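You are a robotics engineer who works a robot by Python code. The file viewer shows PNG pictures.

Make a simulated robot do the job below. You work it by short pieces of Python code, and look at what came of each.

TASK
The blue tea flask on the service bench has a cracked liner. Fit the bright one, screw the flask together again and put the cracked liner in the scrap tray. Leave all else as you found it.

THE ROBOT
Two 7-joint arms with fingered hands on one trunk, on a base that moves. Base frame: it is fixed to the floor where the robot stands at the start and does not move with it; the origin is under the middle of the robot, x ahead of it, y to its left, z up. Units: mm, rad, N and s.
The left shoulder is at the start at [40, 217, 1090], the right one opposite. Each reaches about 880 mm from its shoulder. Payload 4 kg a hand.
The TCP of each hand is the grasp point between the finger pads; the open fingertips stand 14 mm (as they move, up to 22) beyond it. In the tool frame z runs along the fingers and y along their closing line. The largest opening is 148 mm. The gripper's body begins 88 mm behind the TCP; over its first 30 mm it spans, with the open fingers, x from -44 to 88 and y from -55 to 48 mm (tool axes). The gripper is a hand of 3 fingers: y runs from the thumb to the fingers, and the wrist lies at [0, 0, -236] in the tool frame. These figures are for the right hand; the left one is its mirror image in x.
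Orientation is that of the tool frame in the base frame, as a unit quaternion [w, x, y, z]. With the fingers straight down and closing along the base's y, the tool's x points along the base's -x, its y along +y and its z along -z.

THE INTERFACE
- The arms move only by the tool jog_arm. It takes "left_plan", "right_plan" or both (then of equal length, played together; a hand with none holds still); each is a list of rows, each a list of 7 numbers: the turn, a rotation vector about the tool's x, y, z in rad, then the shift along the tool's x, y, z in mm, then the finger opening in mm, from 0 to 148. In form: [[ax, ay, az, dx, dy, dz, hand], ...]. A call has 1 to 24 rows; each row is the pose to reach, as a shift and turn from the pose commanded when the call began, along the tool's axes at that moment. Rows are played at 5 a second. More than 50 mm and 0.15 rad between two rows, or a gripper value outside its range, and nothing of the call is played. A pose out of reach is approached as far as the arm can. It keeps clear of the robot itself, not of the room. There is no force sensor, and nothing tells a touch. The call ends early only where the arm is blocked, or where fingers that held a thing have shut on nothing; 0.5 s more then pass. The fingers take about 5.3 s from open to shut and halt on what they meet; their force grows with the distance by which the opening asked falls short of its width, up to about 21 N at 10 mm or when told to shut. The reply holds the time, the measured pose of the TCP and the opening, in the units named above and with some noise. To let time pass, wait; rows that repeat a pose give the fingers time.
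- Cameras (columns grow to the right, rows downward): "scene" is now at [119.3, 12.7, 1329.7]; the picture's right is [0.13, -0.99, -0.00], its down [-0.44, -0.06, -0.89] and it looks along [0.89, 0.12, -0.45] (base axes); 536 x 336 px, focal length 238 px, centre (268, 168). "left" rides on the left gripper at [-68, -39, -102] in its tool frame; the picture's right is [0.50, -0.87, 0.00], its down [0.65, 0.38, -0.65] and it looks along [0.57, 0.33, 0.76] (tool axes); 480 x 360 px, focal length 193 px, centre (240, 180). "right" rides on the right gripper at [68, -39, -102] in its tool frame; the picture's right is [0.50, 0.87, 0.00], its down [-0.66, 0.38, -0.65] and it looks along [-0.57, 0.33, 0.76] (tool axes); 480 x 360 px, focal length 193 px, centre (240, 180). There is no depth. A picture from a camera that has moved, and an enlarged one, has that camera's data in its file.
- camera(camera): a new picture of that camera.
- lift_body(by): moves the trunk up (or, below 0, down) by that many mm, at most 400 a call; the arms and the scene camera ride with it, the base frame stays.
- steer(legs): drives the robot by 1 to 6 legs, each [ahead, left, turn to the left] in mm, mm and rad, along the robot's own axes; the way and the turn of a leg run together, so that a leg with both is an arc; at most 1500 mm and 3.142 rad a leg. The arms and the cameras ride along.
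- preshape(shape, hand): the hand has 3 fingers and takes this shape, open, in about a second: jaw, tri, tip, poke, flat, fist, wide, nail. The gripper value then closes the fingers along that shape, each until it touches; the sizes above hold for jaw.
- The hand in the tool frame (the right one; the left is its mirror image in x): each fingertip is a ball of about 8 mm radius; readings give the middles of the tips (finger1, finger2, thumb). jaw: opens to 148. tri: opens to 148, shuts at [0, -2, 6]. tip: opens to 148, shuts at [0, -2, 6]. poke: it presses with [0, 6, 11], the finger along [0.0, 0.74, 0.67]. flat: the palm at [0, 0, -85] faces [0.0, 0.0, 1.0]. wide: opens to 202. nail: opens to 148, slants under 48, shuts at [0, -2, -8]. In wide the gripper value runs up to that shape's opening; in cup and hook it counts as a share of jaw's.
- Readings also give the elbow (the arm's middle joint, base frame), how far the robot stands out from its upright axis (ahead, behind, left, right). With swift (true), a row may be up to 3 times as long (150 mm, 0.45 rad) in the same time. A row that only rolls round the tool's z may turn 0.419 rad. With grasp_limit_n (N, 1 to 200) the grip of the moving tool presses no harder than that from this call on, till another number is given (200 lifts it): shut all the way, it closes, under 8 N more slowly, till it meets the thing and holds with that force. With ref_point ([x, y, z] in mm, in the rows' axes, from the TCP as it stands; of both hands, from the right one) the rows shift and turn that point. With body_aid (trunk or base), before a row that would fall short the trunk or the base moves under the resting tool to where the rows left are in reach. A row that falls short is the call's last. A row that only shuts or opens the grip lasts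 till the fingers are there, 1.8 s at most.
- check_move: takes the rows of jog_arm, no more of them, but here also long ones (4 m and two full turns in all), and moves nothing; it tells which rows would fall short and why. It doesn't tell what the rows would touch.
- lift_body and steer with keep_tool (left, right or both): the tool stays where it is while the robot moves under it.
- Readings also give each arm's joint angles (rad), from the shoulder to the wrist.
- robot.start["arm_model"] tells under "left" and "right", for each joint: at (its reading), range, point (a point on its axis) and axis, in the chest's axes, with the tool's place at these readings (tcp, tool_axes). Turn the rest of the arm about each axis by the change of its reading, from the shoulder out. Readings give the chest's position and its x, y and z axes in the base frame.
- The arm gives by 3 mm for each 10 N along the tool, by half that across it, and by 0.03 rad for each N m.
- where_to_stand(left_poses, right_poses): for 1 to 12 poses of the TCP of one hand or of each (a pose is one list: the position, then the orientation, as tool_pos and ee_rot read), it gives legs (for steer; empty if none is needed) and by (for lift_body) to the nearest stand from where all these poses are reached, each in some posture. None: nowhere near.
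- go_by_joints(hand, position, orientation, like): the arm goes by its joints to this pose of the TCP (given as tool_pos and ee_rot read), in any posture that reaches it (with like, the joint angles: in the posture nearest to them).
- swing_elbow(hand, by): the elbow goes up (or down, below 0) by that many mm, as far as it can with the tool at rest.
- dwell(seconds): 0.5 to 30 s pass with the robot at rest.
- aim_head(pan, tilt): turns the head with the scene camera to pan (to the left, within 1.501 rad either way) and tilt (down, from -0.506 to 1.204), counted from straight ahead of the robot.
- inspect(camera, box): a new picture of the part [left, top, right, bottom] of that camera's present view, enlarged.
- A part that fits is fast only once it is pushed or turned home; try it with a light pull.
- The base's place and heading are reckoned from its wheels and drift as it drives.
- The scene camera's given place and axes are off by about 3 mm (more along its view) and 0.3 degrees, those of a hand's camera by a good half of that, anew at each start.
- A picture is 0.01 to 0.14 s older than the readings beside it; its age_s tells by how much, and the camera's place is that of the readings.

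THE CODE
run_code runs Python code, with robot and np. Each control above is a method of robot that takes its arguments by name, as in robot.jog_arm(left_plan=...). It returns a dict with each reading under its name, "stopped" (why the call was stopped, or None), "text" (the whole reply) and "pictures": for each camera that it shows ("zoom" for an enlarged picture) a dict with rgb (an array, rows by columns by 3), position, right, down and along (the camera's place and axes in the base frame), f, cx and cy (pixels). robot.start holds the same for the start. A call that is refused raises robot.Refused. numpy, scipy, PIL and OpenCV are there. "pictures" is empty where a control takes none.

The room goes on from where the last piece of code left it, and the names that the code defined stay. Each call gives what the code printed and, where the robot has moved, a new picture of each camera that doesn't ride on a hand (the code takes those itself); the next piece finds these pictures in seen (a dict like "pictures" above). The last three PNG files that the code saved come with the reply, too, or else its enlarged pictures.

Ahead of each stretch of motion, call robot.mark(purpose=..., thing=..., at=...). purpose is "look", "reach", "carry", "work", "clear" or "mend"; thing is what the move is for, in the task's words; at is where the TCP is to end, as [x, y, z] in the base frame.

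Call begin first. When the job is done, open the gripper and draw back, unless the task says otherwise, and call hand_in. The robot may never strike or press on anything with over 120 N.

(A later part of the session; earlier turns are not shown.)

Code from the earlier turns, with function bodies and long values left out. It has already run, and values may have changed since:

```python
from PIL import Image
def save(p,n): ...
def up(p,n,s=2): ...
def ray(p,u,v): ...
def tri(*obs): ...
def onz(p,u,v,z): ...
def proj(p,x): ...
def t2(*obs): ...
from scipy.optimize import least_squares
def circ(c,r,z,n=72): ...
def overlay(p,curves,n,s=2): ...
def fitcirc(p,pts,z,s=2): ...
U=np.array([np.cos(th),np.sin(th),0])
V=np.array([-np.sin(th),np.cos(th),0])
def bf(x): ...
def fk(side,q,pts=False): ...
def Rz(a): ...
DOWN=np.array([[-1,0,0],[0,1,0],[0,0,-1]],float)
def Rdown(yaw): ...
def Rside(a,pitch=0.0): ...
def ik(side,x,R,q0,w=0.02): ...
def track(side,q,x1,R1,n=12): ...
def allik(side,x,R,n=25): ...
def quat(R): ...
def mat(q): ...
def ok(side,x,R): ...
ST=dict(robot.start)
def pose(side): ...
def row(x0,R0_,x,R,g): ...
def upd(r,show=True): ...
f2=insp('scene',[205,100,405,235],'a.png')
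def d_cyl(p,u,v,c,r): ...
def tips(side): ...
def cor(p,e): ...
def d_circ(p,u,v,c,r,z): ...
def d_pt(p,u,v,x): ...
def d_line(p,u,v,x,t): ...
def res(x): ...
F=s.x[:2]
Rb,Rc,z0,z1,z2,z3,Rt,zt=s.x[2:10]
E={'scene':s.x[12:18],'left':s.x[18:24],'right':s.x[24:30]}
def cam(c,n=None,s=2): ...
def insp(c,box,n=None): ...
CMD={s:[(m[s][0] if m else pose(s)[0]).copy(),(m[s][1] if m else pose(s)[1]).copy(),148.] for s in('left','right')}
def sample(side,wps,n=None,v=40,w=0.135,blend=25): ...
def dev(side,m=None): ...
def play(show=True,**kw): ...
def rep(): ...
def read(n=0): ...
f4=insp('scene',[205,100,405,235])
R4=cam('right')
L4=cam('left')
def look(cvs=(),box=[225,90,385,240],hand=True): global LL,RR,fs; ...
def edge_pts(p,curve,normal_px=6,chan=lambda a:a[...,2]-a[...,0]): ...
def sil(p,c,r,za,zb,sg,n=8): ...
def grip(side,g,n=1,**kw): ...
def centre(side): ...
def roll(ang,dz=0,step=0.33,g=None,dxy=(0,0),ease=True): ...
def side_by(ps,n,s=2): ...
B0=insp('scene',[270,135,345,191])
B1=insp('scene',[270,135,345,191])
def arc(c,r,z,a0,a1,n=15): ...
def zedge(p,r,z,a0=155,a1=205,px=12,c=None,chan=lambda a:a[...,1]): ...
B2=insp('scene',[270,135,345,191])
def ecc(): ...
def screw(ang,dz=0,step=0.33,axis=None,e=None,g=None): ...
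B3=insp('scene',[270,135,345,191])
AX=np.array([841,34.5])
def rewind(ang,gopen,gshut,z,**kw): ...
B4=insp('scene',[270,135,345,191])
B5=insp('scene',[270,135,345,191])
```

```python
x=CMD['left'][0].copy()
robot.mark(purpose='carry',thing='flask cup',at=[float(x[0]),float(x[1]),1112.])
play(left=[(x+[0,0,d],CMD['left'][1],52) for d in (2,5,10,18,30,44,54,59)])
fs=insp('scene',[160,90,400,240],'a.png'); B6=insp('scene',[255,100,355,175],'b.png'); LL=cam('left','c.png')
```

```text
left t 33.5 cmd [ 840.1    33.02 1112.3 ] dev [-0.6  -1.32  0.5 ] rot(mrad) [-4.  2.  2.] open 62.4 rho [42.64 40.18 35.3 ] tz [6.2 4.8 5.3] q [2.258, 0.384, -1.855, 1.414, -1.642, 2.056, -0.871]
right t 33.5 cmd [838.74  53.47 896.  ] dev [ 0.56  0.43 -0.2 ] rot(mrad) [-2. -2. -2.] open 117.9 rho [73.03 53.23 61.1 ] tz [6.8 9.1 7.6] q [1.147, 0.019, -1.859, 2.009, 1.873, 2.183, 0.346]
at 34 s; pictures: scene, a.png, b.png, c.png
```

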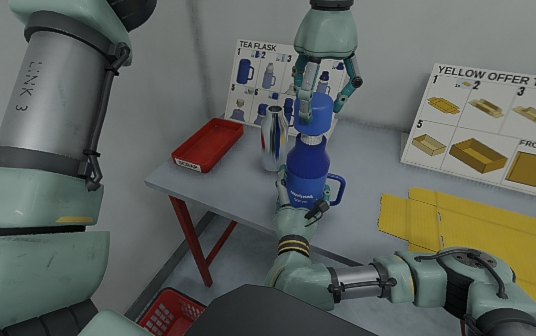

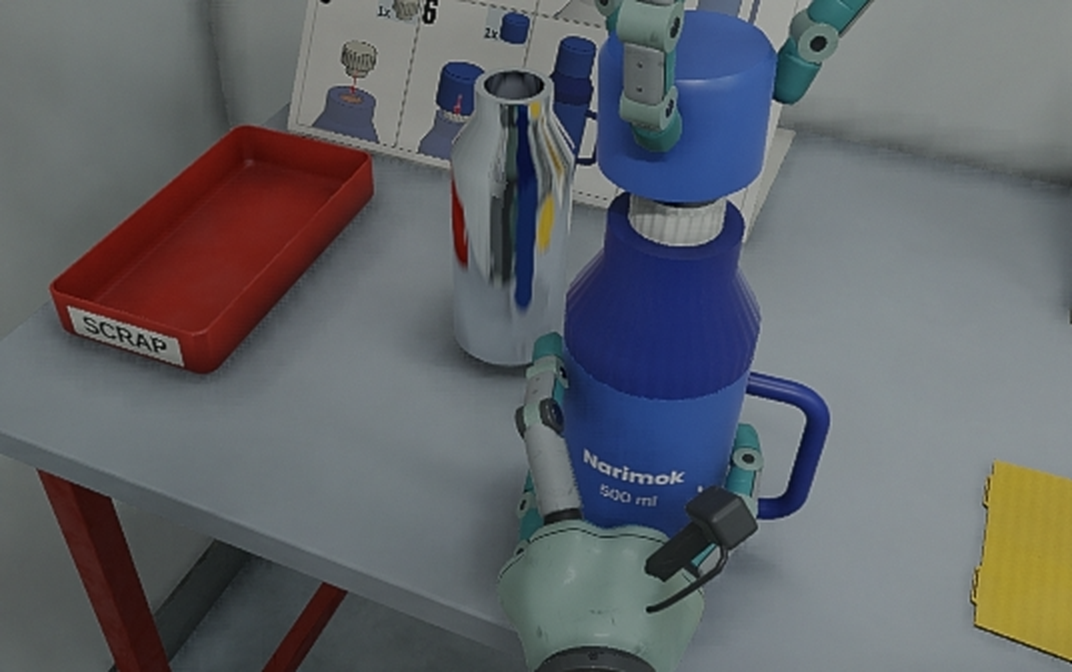

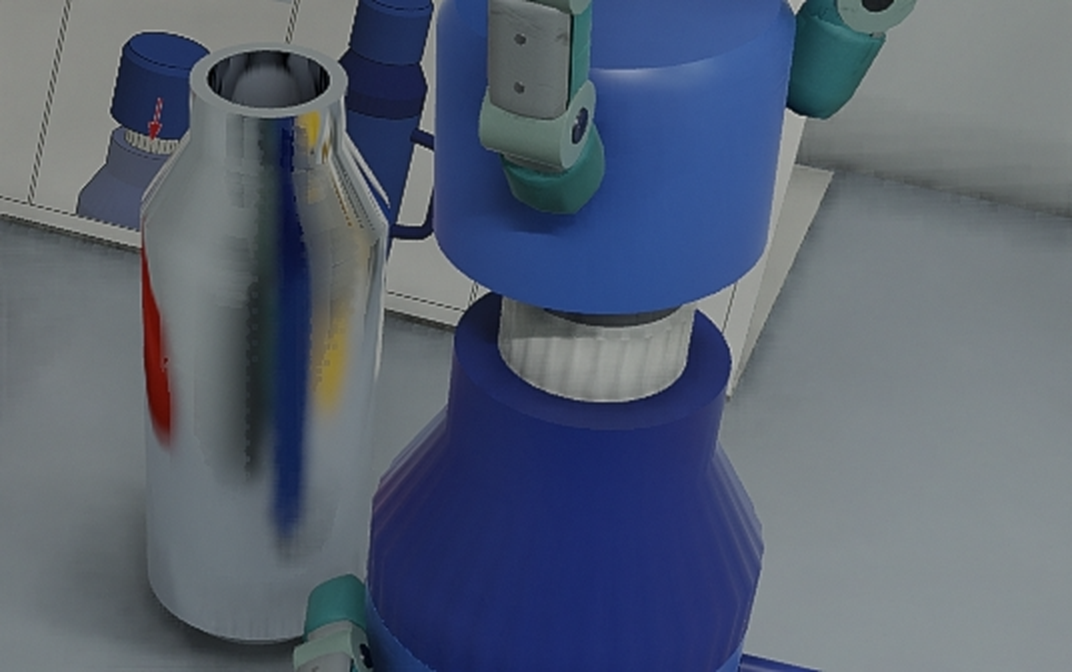

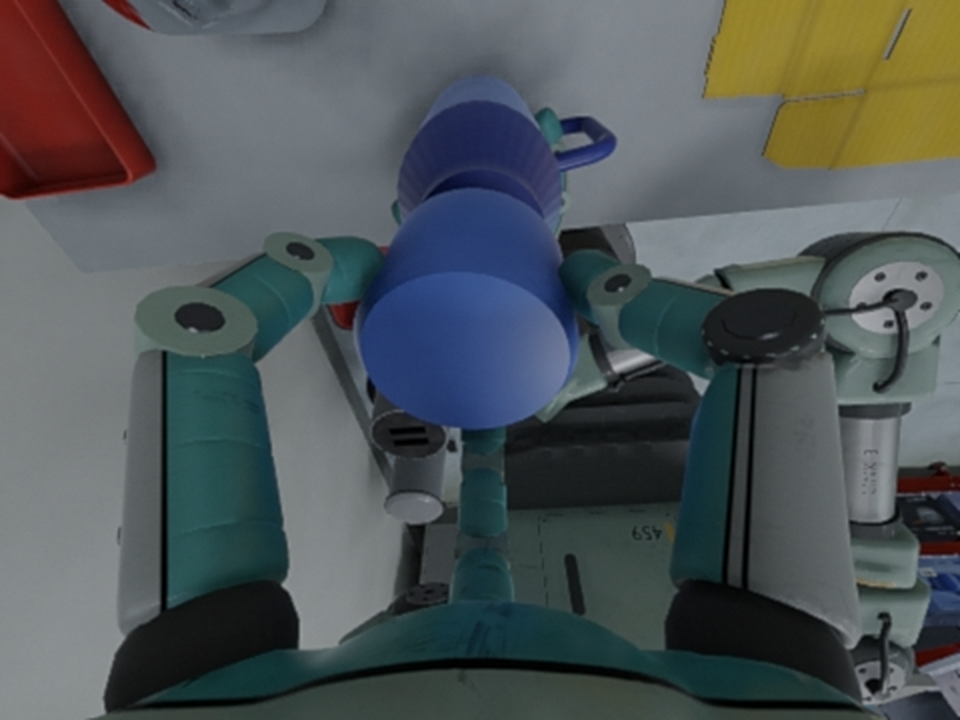

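```python
def circ3(c,ax,r,n=72):
    ax=np.array(ax,float)/np.linalg.norm(ax);e1=np.cross([0,1,0],ax);e1/=np.linalg.norm(e1);e2=np.cross(ax,e1);t=np.linspace(0,2*np.pi,n+1)
    return np.array(c)+r*(np.outer(np.cos(t),e1)+np.outer(np.sin(t),e2))
def d_c3(p,u,v,c,ax,r):
    o,d=ray(p,u/2,v/2);P=circ3(c,ax,r,360)[:-1]-o
    Em=P-np.outer(P@d,d);i=np.argmin((Em**2).sum(1));t=P[(i+1)%360]-P[i-1];n=np.cross(t,d);n/=np.linalg.norm(n);return float(n@P[i])
def d_s3(p,u,v,c,ax,r):
    o,d=ray(p,u/2,v/2);n=np.cross(ax,d);n/=np.linalg.norm(n);return abs(n@(np.array(c)-o))-r
def axis_of(x): a_=np.array([x[0],x[1],1.]);return a_/np.linalg.norm(a_)
def res(x):
    c=x[:3];ax=axis_of(x[3:5]);o=[]
    for u,v in [(460,270),(540,306),(620,314),(700,298),(755,262)]:o.append(d_c3(B6,u,v,c,ax,Rc))
    for u,v in [(435,100),(434,200),(788,80),(772,220)]:o.append(d_s3(B6,u,v,c,ax,Rc))
    for u,v in [(640,69),(720,53)]:o.append(d_c3(B6,u,v,c+ax*51.6,ax,Rt))
    for u,v in [(690,13),(745,26)]:o.append(d_c3(fs,u,v,c+ax*51.6,ax,Rt))
    for u,v in [(465,272),(363,348),(568,350),(467,429),(400,290),(535,292)]:o.append(d_c3(LL,u,v,c+ax*51.6,ax,Rt))
    for u,v in [(475,188),(420,207),(530,207)]:o.append(d_c3(LL,u,v,c,ax,Rc))
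    return o
s=least_squares(res,[840,34,1078,0,0]);print('cup',s.x,s.fun,pose('left')[0],ST['left_fingertips'])
Z=np.array([0,0,1.])
def res(x):
    c=x[:2];o=[]
    for u,v in [(190,80),(268,44),(347,82),(268,117),(212,54),(326,107)]:o.append(d_c3(B6,u,v,[*c,x[2]],Z,x[3]))
    for u,v in [(398,448),(426,431),(455,450),(427,468)]:o.append(d_c3(L4,u,v,[*c,x[2]],Z,x[3]))
    for u,v in [(141,260),(146,540),(387,270),(376,440)]:o.append(d_s3(B6,u,v,[*c,900],Z,x[4]))
    for u,v in [(170,612),(255,640)]:o.append(d_c3(B6,u,v,[*c,x[5]],Z,x[4]))
    for u,v in [(327,3),(310,26)]:o.append(d_c3(LL,u,v,[*c,x[5]],Z,x[4]))
    for u,v in [(220,35)]:o.append(d_s3(LL,u,v,[*c,900],Z,x[4]))
    return o
s=least_squares(res,[1010,108,1012,23,39,828]);print('liner',s.x,s.fun);N=s.x[:2];zN,Rn,RN=s.x[2:5];print(bf(N))
trayc=[onz(fs,u/2,v/2,zt+39) for u,v in [(48,288),(203,337),(376,150),(240,122)]];print(trayc,[bf(t) for t in trayc])
print('yellow',[bf(onz(LL,u/2,v/2,zt+2)) for u,v in [(703,98),(765,155)]],bf(onz(fs,995/2,462/2,zt+2)))
Fc=AX
overlay(B6,[circ(Fc,30.5,1035),circ(Fc,21,1035),circ(Fc,21,1052),circ(Fc,30.5,1014),circ(Fc,Rb,988),circ(N,Rn,zN),circ(N,17,zN),circ(N,Rn,zN-17),circ(N,RN,zN-46)],'a.png')
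```

```text
cup [ 838.17   35.29 1069.98    0.02    0.07] [-0.93 -0.57 -0.18 -0.36 -0.42 -0.61 -0.49  0.28  0.44  0.09  0.02 -0.82 -1.63 -0.32  0.28 -1.09  0.31 -0.96  0.31  0.46  0.49 -0.36] [ 839.5   31.7 1112.8] [[-37.0, 21.2, 6.2], [34.5, 20.6, 4.8], [-0.2, -35.3, 5.3]]
liner [1002.    108.63 1016.67   22.63   37.73  832.93] [-0.2  -0.14  0.15 -0.36 -0.03  0.04 -0.95  0.89  0.18  0.91 -0.16  0.03  0.22  0.49  0.15  0.11 -0.37 -0.6   0.18]
(895, 464)
[array([996.7, 423.1, 859.4]), array([951.6, 305. , 859.4]), array([1188.2,  221.9,  859.4]), array([1227.2,  341.8,  859.4])] [(776, 755), (777, 628), (1028, 637), (1021, 762)]
yellow [(782, 145), (732, 77)] (912, 143)
at 34 s; pictures: a.png
```

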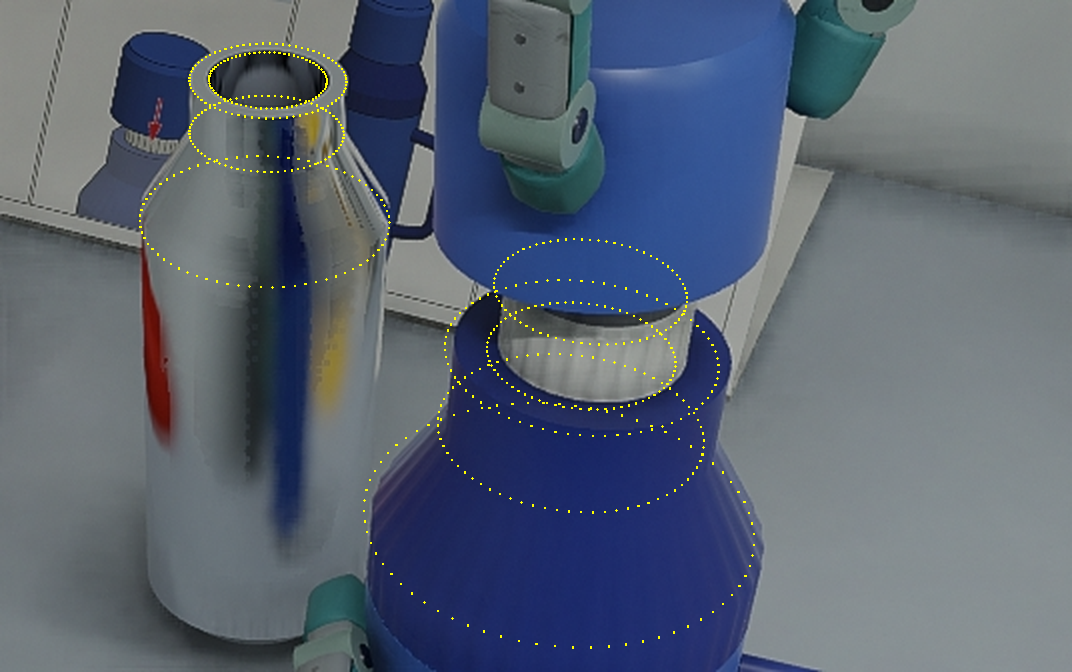

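```python
fn=insp('scene',[205,100,405,235]); f2c=cor(f2,E['scene'])
for P in (f2c,f4,fn):
    print(P['position'],P['along']*100)
    e=edge_pts(P,sil(P,F,Rb,915,985,-1),5);print(np.array([d_cyl(P,u,v,F,Rb) for u,v,g in e]),e[:,0])
    e=edge_pts(P,sil(P,N,RN,900,960,1),4,lambda a:a[...,1]);print('  liner',np.array([d_cyl(P,u,v,N,RN) for u,v,g in e]),e[:,0])
RR=cam('right')
def bodyfit(P):
    for sg in (1,-1):
        e=edge_pts(P,sil(P,F,Rb,850,965,sg,10),8);print(sg,np.array([d_cyl(P,u,v,F,Rb) for u,v,g in e]))
bodyfit(R4);bodyfit(RR)
def W(u,v,z): return u*U+v*V+np.array([0,0,z])
def simarm(side,wps):
    C=np.array(ST['chest axes']).T;c=np.array(ST['chest position'])+C@np.array([5,0,-4]);q=ST[side+'_joint angles']
    for x,R in wps:
        q,e=track(side,q,C.T@(np.array(x)-c),C.T@R,6);P=fk(side,q,1)[2]@C.T+c
        print(q,round(e,1),'elbow',bf(P[3]),P[3][2].round(),'j5',bf(P[4]),P[4][2].round(),'wrist',bf(P[5]),P[5][2].round())
Rc_=CMD['left'][1]
simarm('left',[(W(880,240,1112),Rc_),(W(880,240,863),Rc_)])
simarm('left',[(W(730,590,1112),Rc_),(W(730,590,863),Rc_)])
print([bf(t) for t in tips('left')],bf(CMD['left'][0]),[bf(t) for t in tips('right')])
```

```text
[ 440.52  100.83 1309.47] [ 74.87   3.43 -66.21]
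[-0.04 -0.04 -0.04 -0.04 -0.38 -0.12 -0.12  0.13] [313.65 315.36 317.12 318.93 320.39 322.58 324.52 326.81]
  liner [-1.84 -1.13 -0.43 -0.43 -0.42 -0.53 -2.75 -1.95] [160.7  159.98 159.26 159.14 159.01 158.99 160.86 160.03]
[ 440.82  100.43 1308.97] [ 74.84   3.46 -66.23]
[-0.03 -0.03 -0.03 -0.21 -0.38 -0.03 -0.12  0.13] [313.53 315.24 317.   318.61 320.26 322.54 324.39 326.68]
  liner [-2.03 -1.21 -0.4  -0.51 -0.61 -0.61  0.17 -1.7 ] [160.68 159.86 159.03 159.01 158.98 158.85 158.02 159.58]
[ 440.52  100.53 1308.97] [ 74.86   3.45 -66.22]
[1.62 2.92 3.06 3.02 2.9  3.03 2.91 3.04] [315.34 318.52 320.47 322.27 324.02 326.12 327.96 330.15]
  liner [-2.   -1.18 -0.48 -0.48 -0.7  -0.58 -2.9  -1.67] [160.7  159.88 159.16 159.03 159.1  158.88 160.84 159.61]
1 [ 0.28  0.4  -4.43  0.3   0.45  0.1   0.44  0.64  0.5   0.76]
-1 [-1.58  4.08  0.   -0.23 -0.26 -0.2  -0.26 -0.3  -0.21  1.34]
1 [-1.21 -1.34  1.95 -1.43 -1.28 -1.4  -1.25 -1.15 -1.01 -1.1 ]
-1 [3.25 2.12 3.74 3.15 1.77 1.37 1.7  1.68 2.01 1.59]
[ 2.06 -0.23 -2.15  0.2  -1.76  2.45 -1.67] 2.9 elbow (636, 327) 1235.0 j5 (715, 315) 1284.0 wrist (877, 241) 1347.0
[ 1.72  0.08 -1.86  1.   -1.81  1.71 -0.79] 0.1 elbow (683, 436) 1131.0 j5 (762, 385) 1127.0 wrist (880, 240) 1099.0
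[ 2.5   0.88 -2.17  1.52 -1.82  2.21 -1.41] 0.0 elbow (484, 702) 1277.0 j5 (569, 682) 1310.0 wrist (730, 590) 1348.0
[ 2.    1.08 -2.12  1.86 -1.91  1.63 -0.92] 0.0 elbow (504, 746) 1152.0 j5 (590, 711) 1138.0 wrist (730, 590) 1099.0
[(796, 368), (731, 338), (786, 301)] (771, 335) [(792, 286), (762, 386), (761, 385)]
at 34 s; pictures: 129_zoom.png
```

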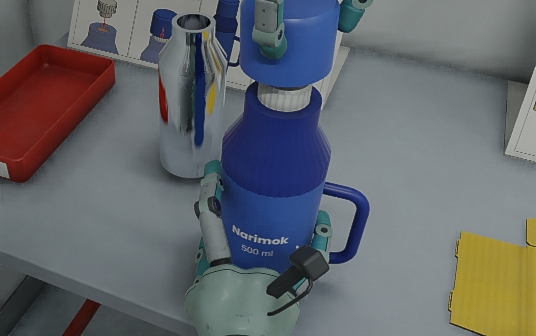

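```python
F=np.array([840.7,32.4]);AX=F.copy();F3=np.r_[F,0]
cv=[circ(F,Rb,z0),circ(F,Rb,z1),circ(F,Rb,z1+19)]
def yaw_of(R): M=R@DOWN.T;return np.arctan2(M[1,0],M[0,0])
Pcup=W(729,640,0)
Rn_=Rz(-1.75)@CMD['left'][1]
robot.mark(purpose='carry',thing='flask cup',at=[float(Pcup[0]),float(Pcup[1]),863.])
wp=[(W(745,440,1116),Rz(-0.5)@CMD['left'][1],None),(W(729,630,990),Rn_,None),(Pcup+[0,0,930],None,None),(Pcup+[0,0,882],None,None)]
play(left=sample('left',wp,v=30,w=0.12,blend=40))
fs=insp('scene',[150,130,290,230]);overlay(fs,[circ(Pcup,Rc,zt),tips('left')],'a.png');LL2=cam('left','b.png');RR=cam('right');overlay(RR,[circ(Pcup,Rc,zt)],'c.png')
```

```text
left t 38.2 cmd [911.1  333.07 882.  ] dev [-0.6   0.03  0.1 ] rot(mrad) [ 4. -5.  3.] open 62.1 rho [43.07 41.42 34.2 ] tz [6.3 6.3 4.6] q [2.11, 1.138, -2.206, 1.784, -1.897, 1.667, -2.838]
right t 38.2 cmd [838.74  53.47 896.  ] dev [ 0.56  0.53 -0.2 ] rot(mrad) [ 0. -1.  0.] open 117.9 rho [73.03 53.23 61.1 ] tz [6.8 9.1 7.6] q [1.147, 0.023, -1.859, 2.011, 1.873, 2.183, 0.347]
at 38 s; pictures: scene, a.png, b.png, c.png
```

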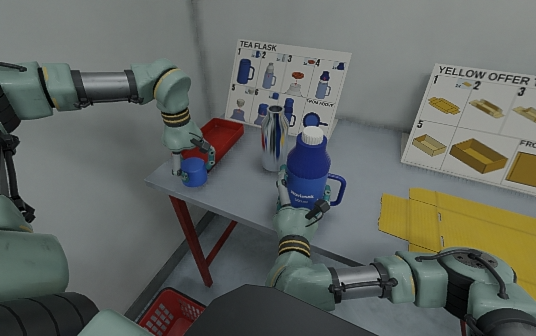

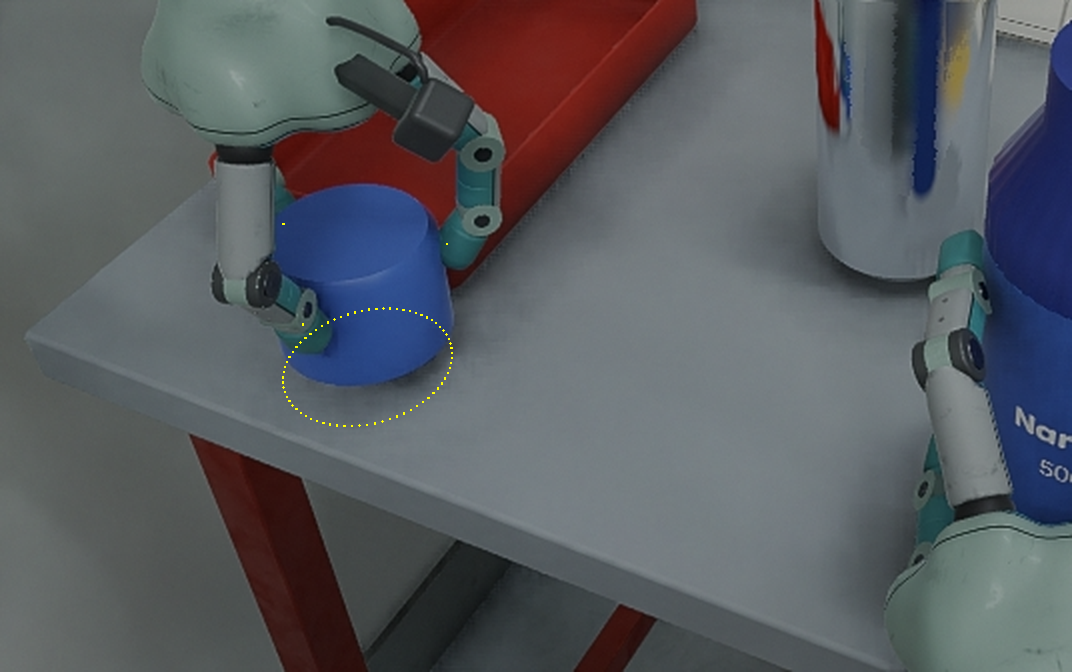

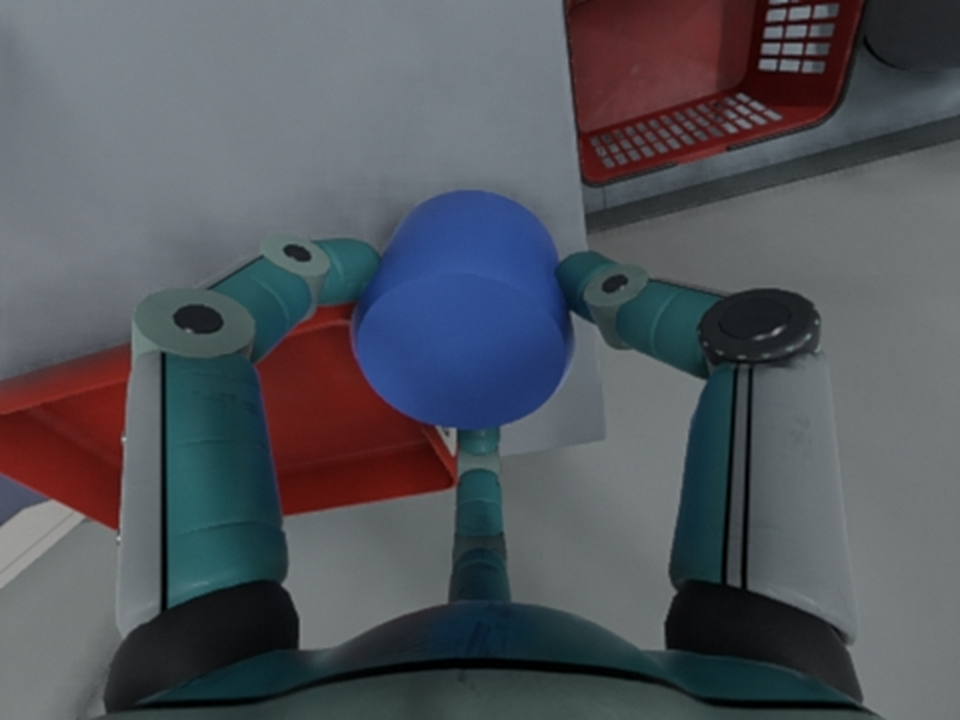

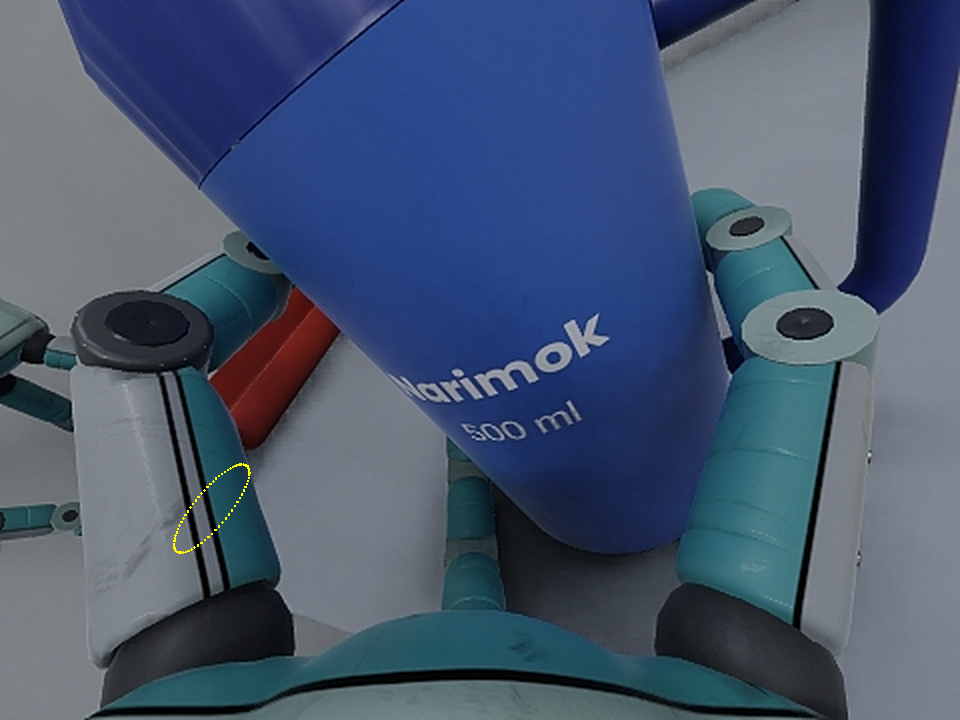

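```python
R_=CMD['left'][1]
play(left=[(Pcup+[0,0,z],R_,52) for z in (876,870,866,863.5,862.5)])
La=cam('left')
robot.mark(purpose='clear',thing='flask cup',at=[float(Pcup[0]),float(Pcup[1]),862.5])
grip('left',86,2)
fs=insp('scene',[150,140,240,200]);LL2=cam('left')
cc=[circ(Pcup,Rc,zt),circ(Pcup,Rt,zt+51.6)];overlay(fs,cc+[tips('left')],'a.png');overlay(LL2,cc,'b.png')
B7=insp('scene',[265,115,360,185]);overlay(B7,[circ(F,30.5,1036),circ(F,21,1036.5),circ(F,21,1054),circ(F,30.5,1014),circ(F,Rb,988),circ(F,Rb,z1)],'c.png')
```

```text
left t 39.5 cmd [911.1  333.07 862.5 ] dev [-1.4   1.13  0.  ] rot(mrad) [ 4. -5.  3.] open 62.1 rho [43.07 41.42 34.2 ] tz [6.3 6.3 4.6] q [2.089, 1.133, -2.239, 1.785, -1.885, 1.599, -2.808]
right t 39.5 cmd [838.74  53.47 896.  ] dev [ 0.56  0.63 -0.2 ] rot(mrad) [ 0. -1.  0.] open 117.9 rho [73.03 53.23 61.1 ] tz [6.8 9.1 7.6] q [1.148, 0.021, -1.857, 2.012, 1.874, 2.183, 0.347]
left t 40.8 cmd [911.1  333.07 862.5 ] dev [-1.4   1.13  0.1 ] rot(mrad) [ 4. -5.  3.] open 85.9 rho [51.38 50.33 51.1 ] tz [6.2 6.4 5.4] q [2.089, 1.133, -2.239, 1.785, -1.885, 1.6, -2.808]
right t 40.8 cmd [838.74  53.47 896.  ] dev [ 0.56  0.53 -0.2 ] rot(mrad) [ 0. -1.  0.] open 117.9 rho [73.03 53.23 61.1 ] tz [6.8 9.1 7.6] q [1.148, 0.021, -1.857, 2.012, 1.874, 2.183, 0.347]
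at 41 s; pictures: scene, a.png, b.png, c.png
```

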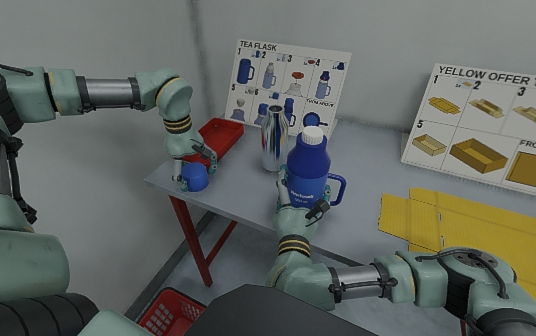

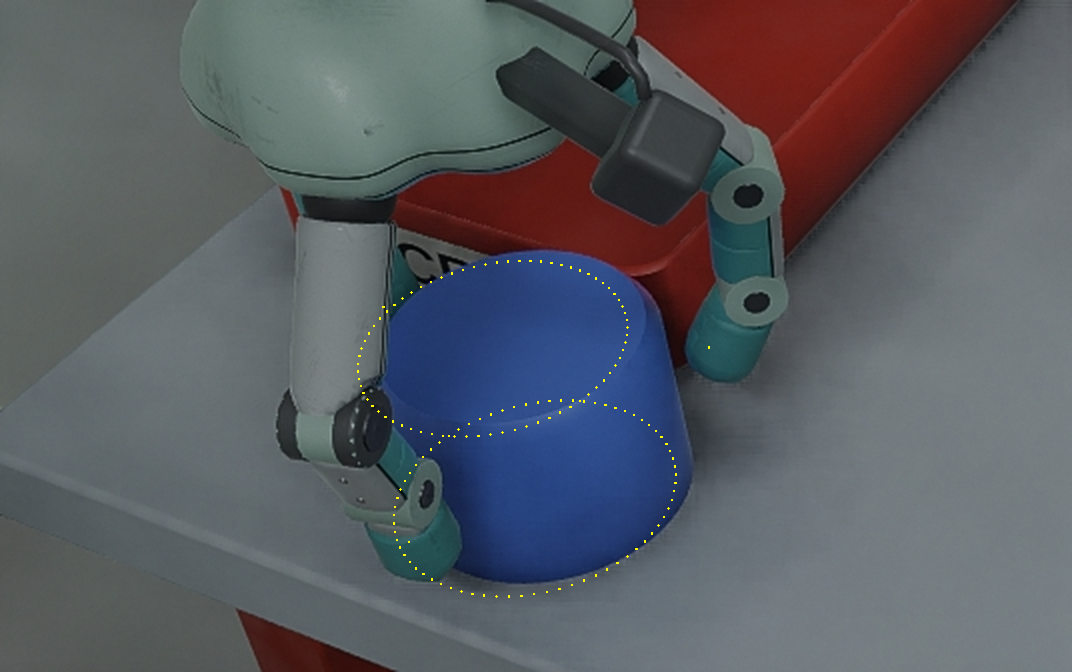

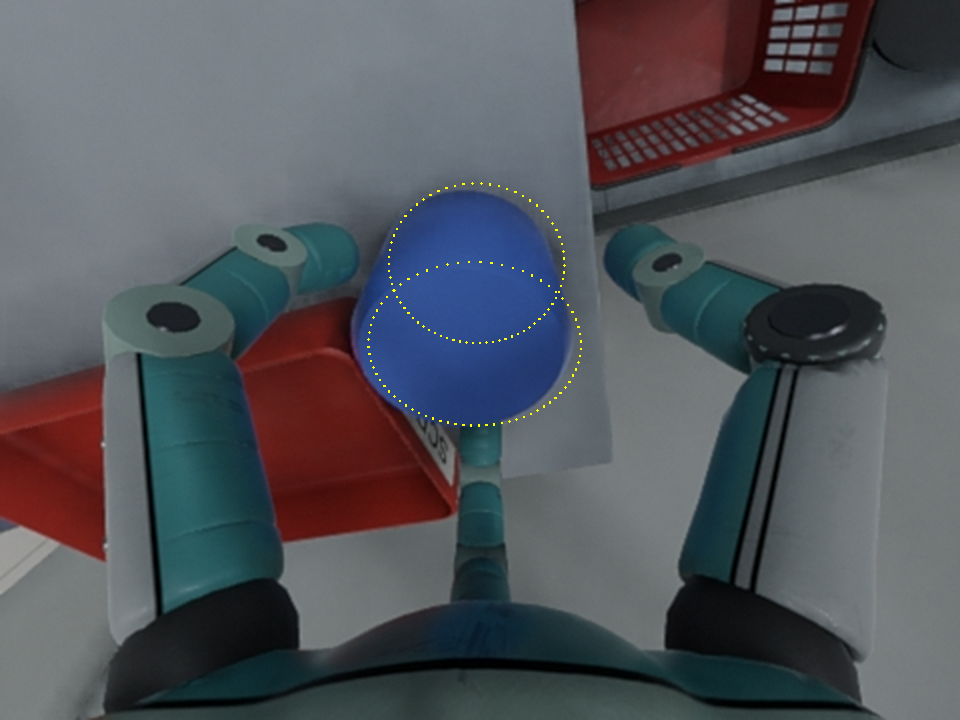

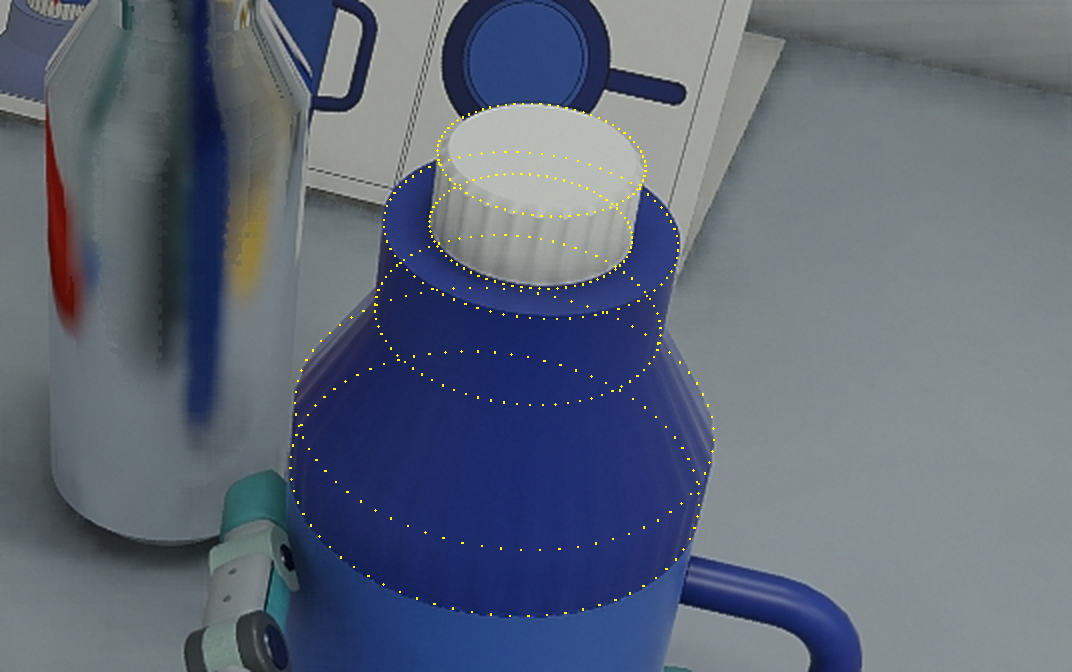

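```python
def res(x):
    c=x[:3];o=[]
    for u,v in [(470,575),(530,583),(620,561),(680,515)]:o.append(d_c3(fs,u,v,c,Z,Rc))
    for u,v in [(440,280),(540,250),(610,268),(560,412)]:o.append(d_c3(fs,u,v,c+Z*51.6,Z,Rt))
    for u,v in [(465,426),(395,403),(545,392)]:o.append(d_c3(LL2,u,v,c+Z*51.6,Z,Rt))
    for u,v in [(468,190),(412,210),(525,208)]:o.append(d_c3(LL2,u,v,c,Z,Rc))
    for u,v in [(355,335),(572,330)]:o.append(d_c3(LL2,u,v,c+Z*47,Z,Rc))
    return o
s=least_squares(res,[912,332,820]);print('cup',s.x,s.fun);CUP=s.x.copy()
def chk(pl,side='left'):
    t=robot.check_move(**{side+'_plan':[row(*CMD[side][:2],*q) for q in pl[::-1][::int(np.ceil(len(pl)/24))][::-1]]})['text'].split('\n')[0]
    if 'every row' not in t: raise RuntimeError(t)
    return pl
wp=[(Pcup+[0,0,915],None,86),(W(740,560,1060),None,108),(F3+[0,0,1088]+V*60,Rdown(-1.85),108),(F3+[0,0,1080],Rdown(-1.9),108),(F3+[0,0,1030],Rdown(-2.0),108),(F3+[0,0,984],Rdown(-2.1),108)]
pl=chk(sample('left',wp,v=34,blend=25))
robot.mark(purpose='reach',thing='flask shoulder',at=[float(F[0]),float(F[1]),984.])
play(left=pl)
look(cv+[tips('left')])
```

```text
cup [916.03 331.94 818.55] [-1.42 -0.88  0.38  2.09 -0.77  1.06  1.13  0.45  0.32 -0.84 -0.3  -0.61 -1.82  0.83 -1.9   0.1 ]
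left t 45.1 cmd [840.7  32.4 984. ] dev [ 0.3  0.8 -0.3] rot(mrad) [ 3. -5. -2.] open 106.2 rho [61.67 60.95 62.1 ] tz [5.6 5.7 5.7] q [2.077, 0.447, -1.915, 1.663, -1.663, 1.723, -2.717]
right t 45.1 cmd [838.74  53.47 896.  ] dev [ 0.56  0.33 -0.2 ] rot(mrad) [ 0. -1.  0.] open 117.7 rho [73.03 53.23 61.1 ] tz [6.8 9.1 7.6] q [1.145, 0.019, -1.861, 2.007, 1.871, 2.183, 0.347]
at 45 s; pictures: scene, a.png, b.png, c.png
```

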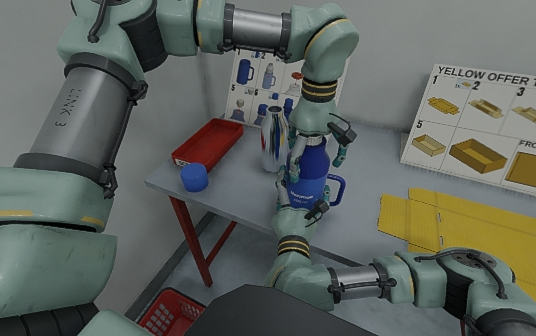

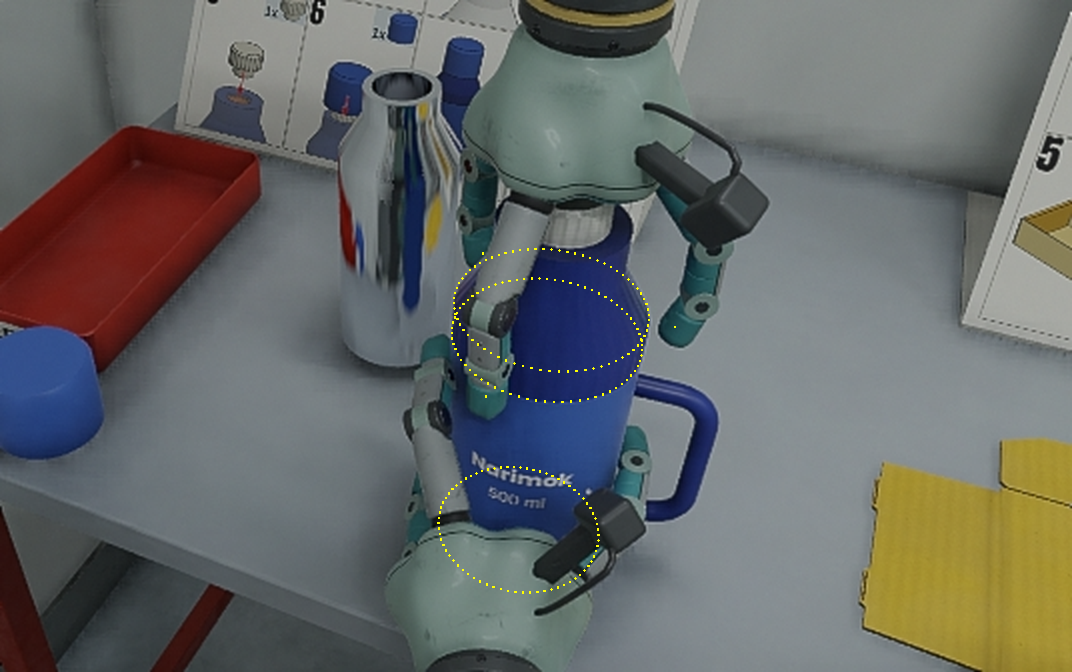

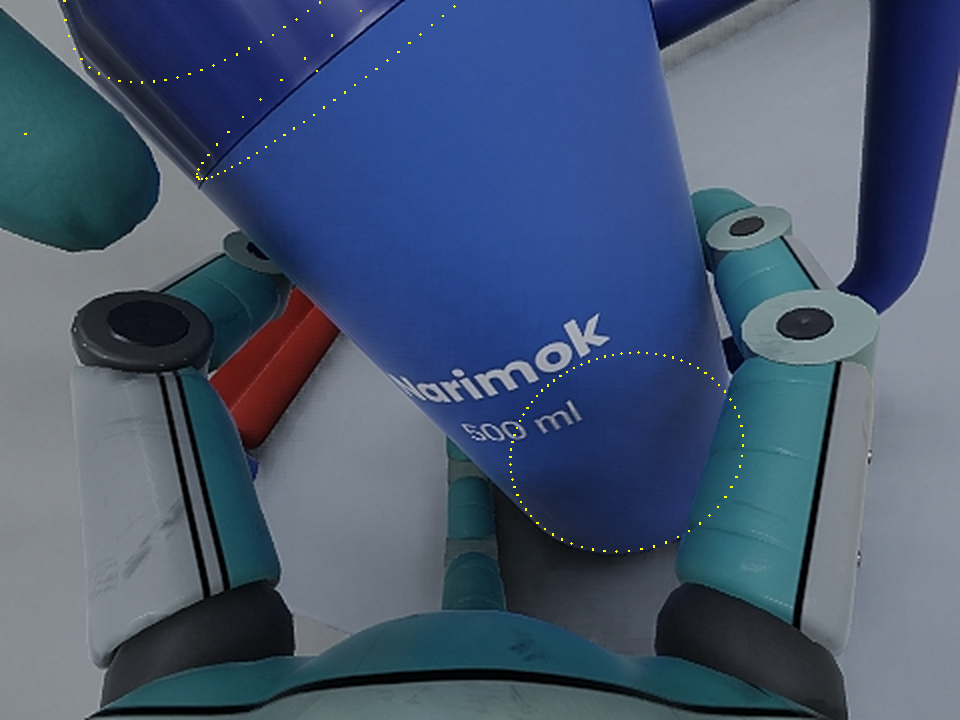

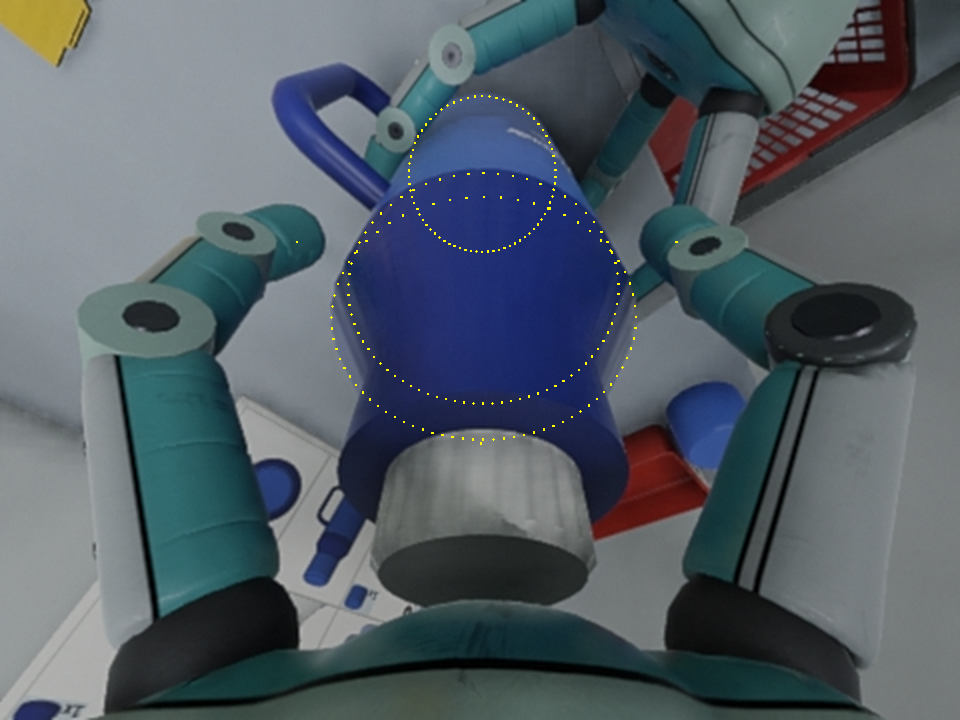

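```python
SEAM=[90,0,250,120]
G0=insp('right',SEAM)
grip('left',74);print(centre('left'),ecc())
robot.mark(purpose='work',thing='flask shoulder',at=[float(F[0]),float(F[1]),988.])
play(left=screw(1.0,0.6,0.2,axis=AX))
look(cv);G1=insp('right',SEAM);print(centre('left'),ecc())
```

```text
left t 46.3 cmd [840.7  32.4 984. ] dev [ 0.3  0.6 -0.4] rot(mrad) [ 5. -4.  1.] open 86.9 rho [51.31 49.73 51.7 ] tz [6.1 5.5 6.4] q [2.077, 0.445, -1.916, 1.662, -1.662, 1.723, -2.719]
right t 46.3 cmd [838.74  53.47 896.  ] dev [ 0.56  0.43 -0.2 ] rot(mrad) [ 0. -1.  0.] open 117.6 rho [73.03 53.23 61.1 ] tz [6.8 9.1 7.6] q [1.145, 0.019, -1.861, 2.007, 1.871, 2.183, 0.347]
(array([839.87,  32.64]), 50.91676263252325) [-0.92 -0.8   0.  ]
left t 48.1 cmd [840.99  33.58 984.6 ] dev [-0.89  0.62 -0.5 ] rot(mrad) [3. 5. 2.] open 87.3 rho [50.83 50.4  54.2 ] tz [5.4 6.3 6.4] q [2.058, 0.456, -1.883, 1.662, -1.684, 1.756, -1.73]
right t 48.1 cmd [838.74  53.47 896.  ] dev [ 1.06  0.43 -0.3 ] rot(mrad) [-5.  2.  4.] open 117.4 rho [71.98 52.92 59.8 ] tz [ 7.5 10.   7. ] q [1.148, 0.021, -1.862, 2.005, 1.881, 2.173, 0.354]
(array([838.05,  32.88]), 51.7909590630251) [-0.27 -2.41  0.  ]
at 48 s; pictures: scene, a.png, b.png, c.png
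```

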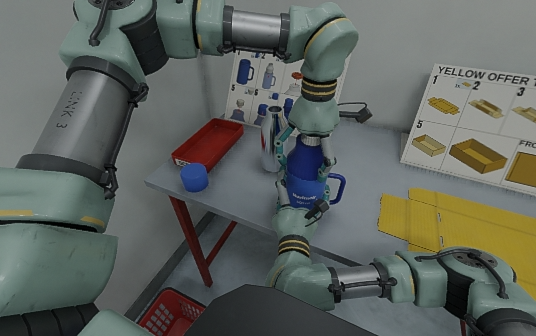

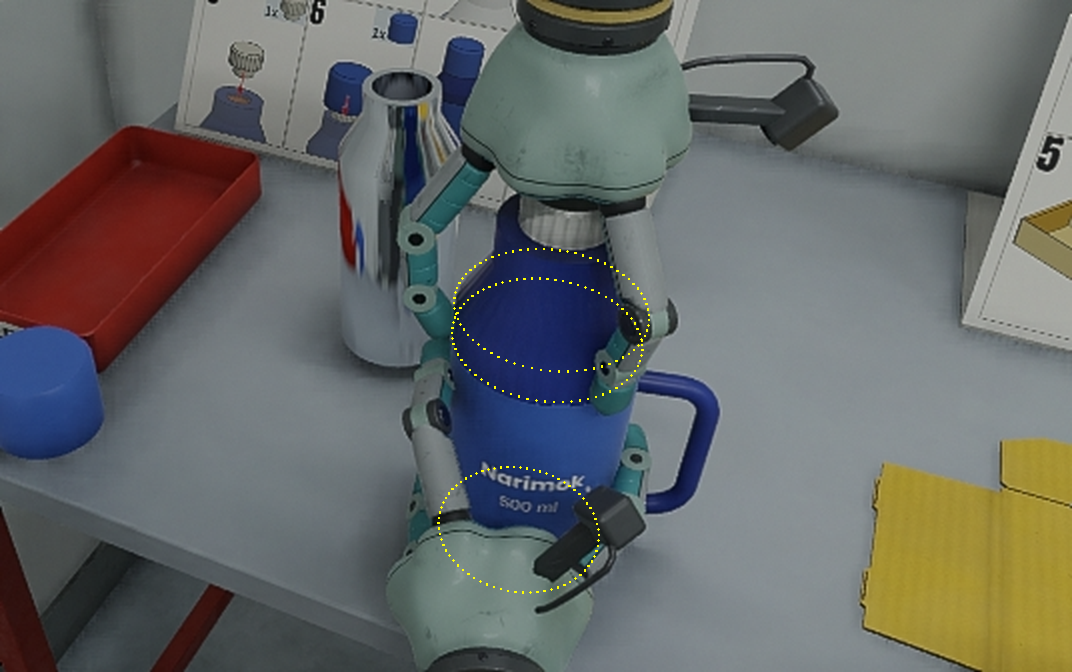

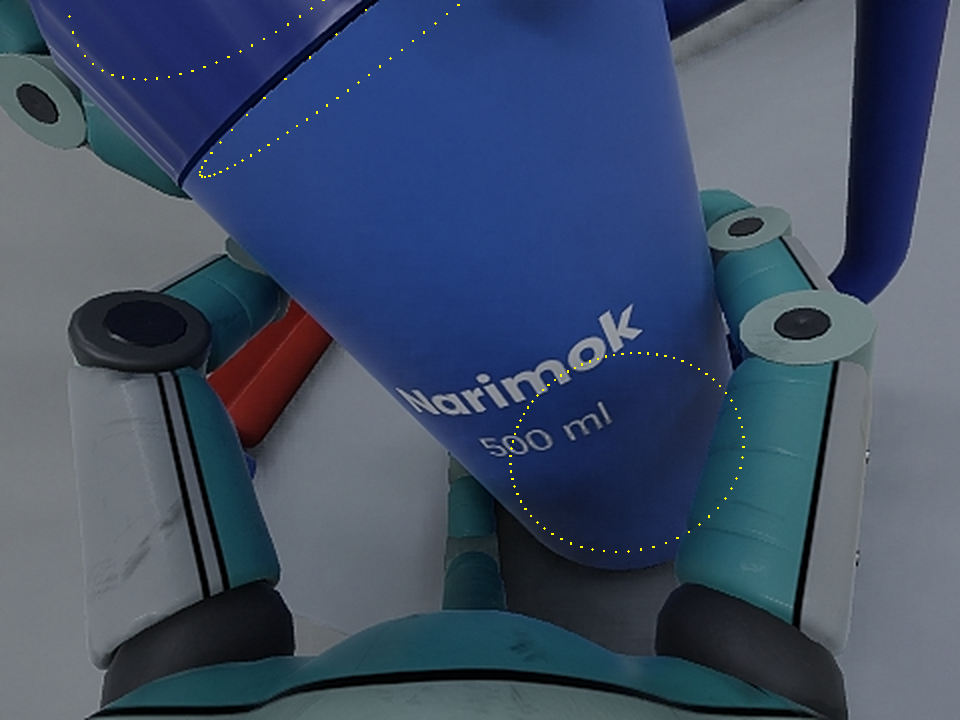

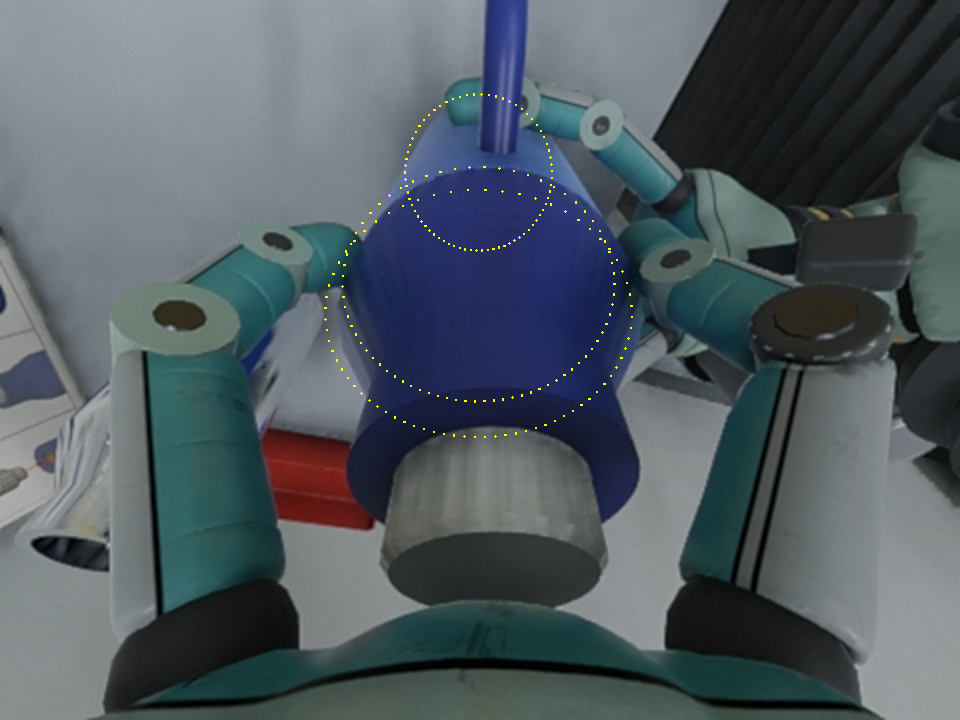

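```python
def bodyaxis(c0,RRp=None,fsp=None,verbose=True):
    RRp=RRp or cam('right');fsp=fsp or insp('scene',[255,150,375,226])
    c=np.array(c0,float)
    for it,px in enumerate((8,4)):
        obs=[]
        for sg,za in ((1,845),(-1,880)):
            obs+=[(RRp,u,v,.3) for u,v,g in edge_pts(RRp,sil(RRp,c,Rb,za,960,sg,24),px) if 3<v<355]
        obs+=[(fsp,u,v,.6) for u,v,g in edge_pts(fsp,sil(fsp,c,Rb,915,965,-1,10),px)]
        def res(x):
            return [d_s3(p,2*u,2*v,[x[0],x[1],950],axis_of(x[2:4]),Rb)/w for p,u,v,w in obs]
        s=least_squares(res,[c[0],c[1],0,0],loss='cauchy',x_scale=[1,1,.01,.01]);c=s.x[:2]
    if verbose:print('body axis at z950',s.x[:2],'tilt mrad',(s.x[2:]*1000).round(),'med res',np.median(np.abs(s.fun)).round(2))
    return s.x
bodyaxis([840.7,35.3],R4,f4)
bx=bodyaxis([837,33])
side=lambda ps,n:Image.fromarray(np.hstack([np.array(p['rgb']).astype(np.uint8) for p in ps])).save(n)
side([G0,G1],'a.png')
overlay(RR,[circ(bx[:2],Rb,z0),circ(bx[:2],Rb,z1)],'b.png');print(tips('right'))
```

```text
body axis at z950 [840.37  35.71] tilt mrad [-2.  2.] med res 0.25
body axis at z950 [835.98  33.83] tilt mrad [ 5. -4.] med res 0.23
[[843.61 -18.37 895.61]
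 [851.25  83.35 852.08]
 [848.44  84.02 947.11]]
at 48 s; pictures: a.png, b.png
```

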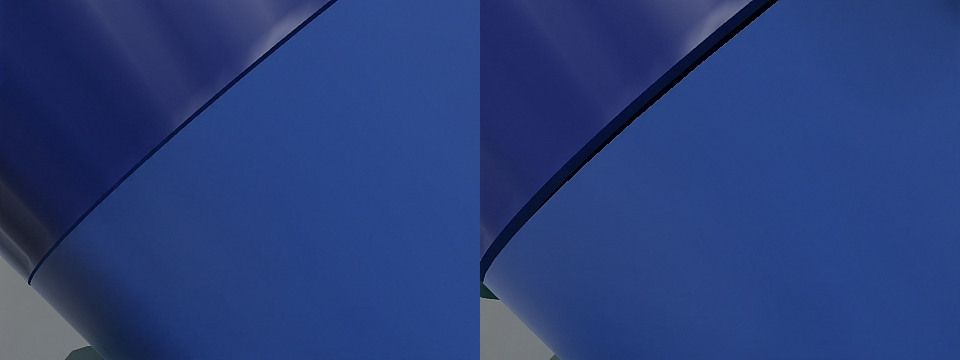

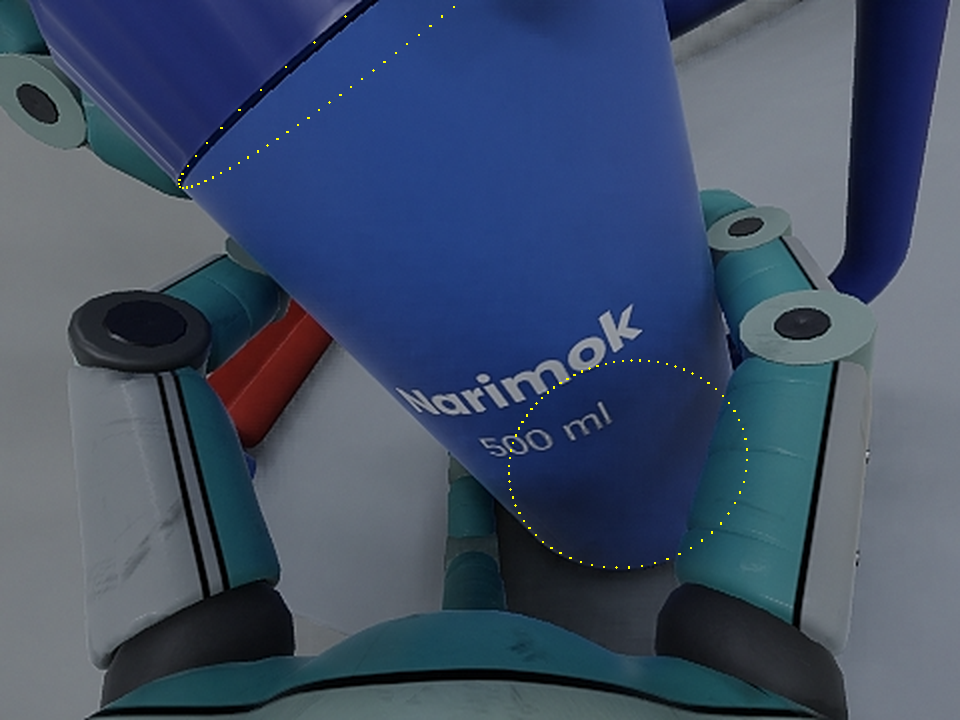

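```python
AX=np.array([837.2,33.0])
play(left=screw(4.45,2.85+1.2,0.33,axis=AX,e=np.array([-0.4,-2.2,0])))
G2=insp('right',SEAM);side([G1,G2],'b.png');print(centre('left'),ecc());bx=bodyaxis(AX)
fs=insp('scene',[245,110,375,225],'a.png');LL=cam('left','c.png')
```

```text
left t 51.6 cmd [838.05  30.93 988.65] dev [-1.35  0.07 -2.45] rot(mrad) [ 6. -1.  2.] open 87.5 rho [50.31 50.01 54.2 ] tz [6.3 6.  6.4] q [1.918, 0.473, -1.653, 1.665, -1.916, 1.988, 2.683]
right t 51.6 cmd [838.74  53.47 896.  ] dev [ 1.86  1.53 -0.2 ] rot(mrad) [-9. -1.  3.] open 117.4 rho [71.52 54.39 59.8 ] tz [6.8 9.2 7. ] q [1.148, 0.017, -1.861, 2.009, 1.876, 2.182, 0.342]
(array([836.01,  33.69]), 51.46461617645774) [-0.13 -2.74  0.  ]
body axis at z950 [836.03  34.84] tilt mrad [ 5. -0.] med res 0.32
at 52 s; pictures: scene, b.png, a.png, c.png
```

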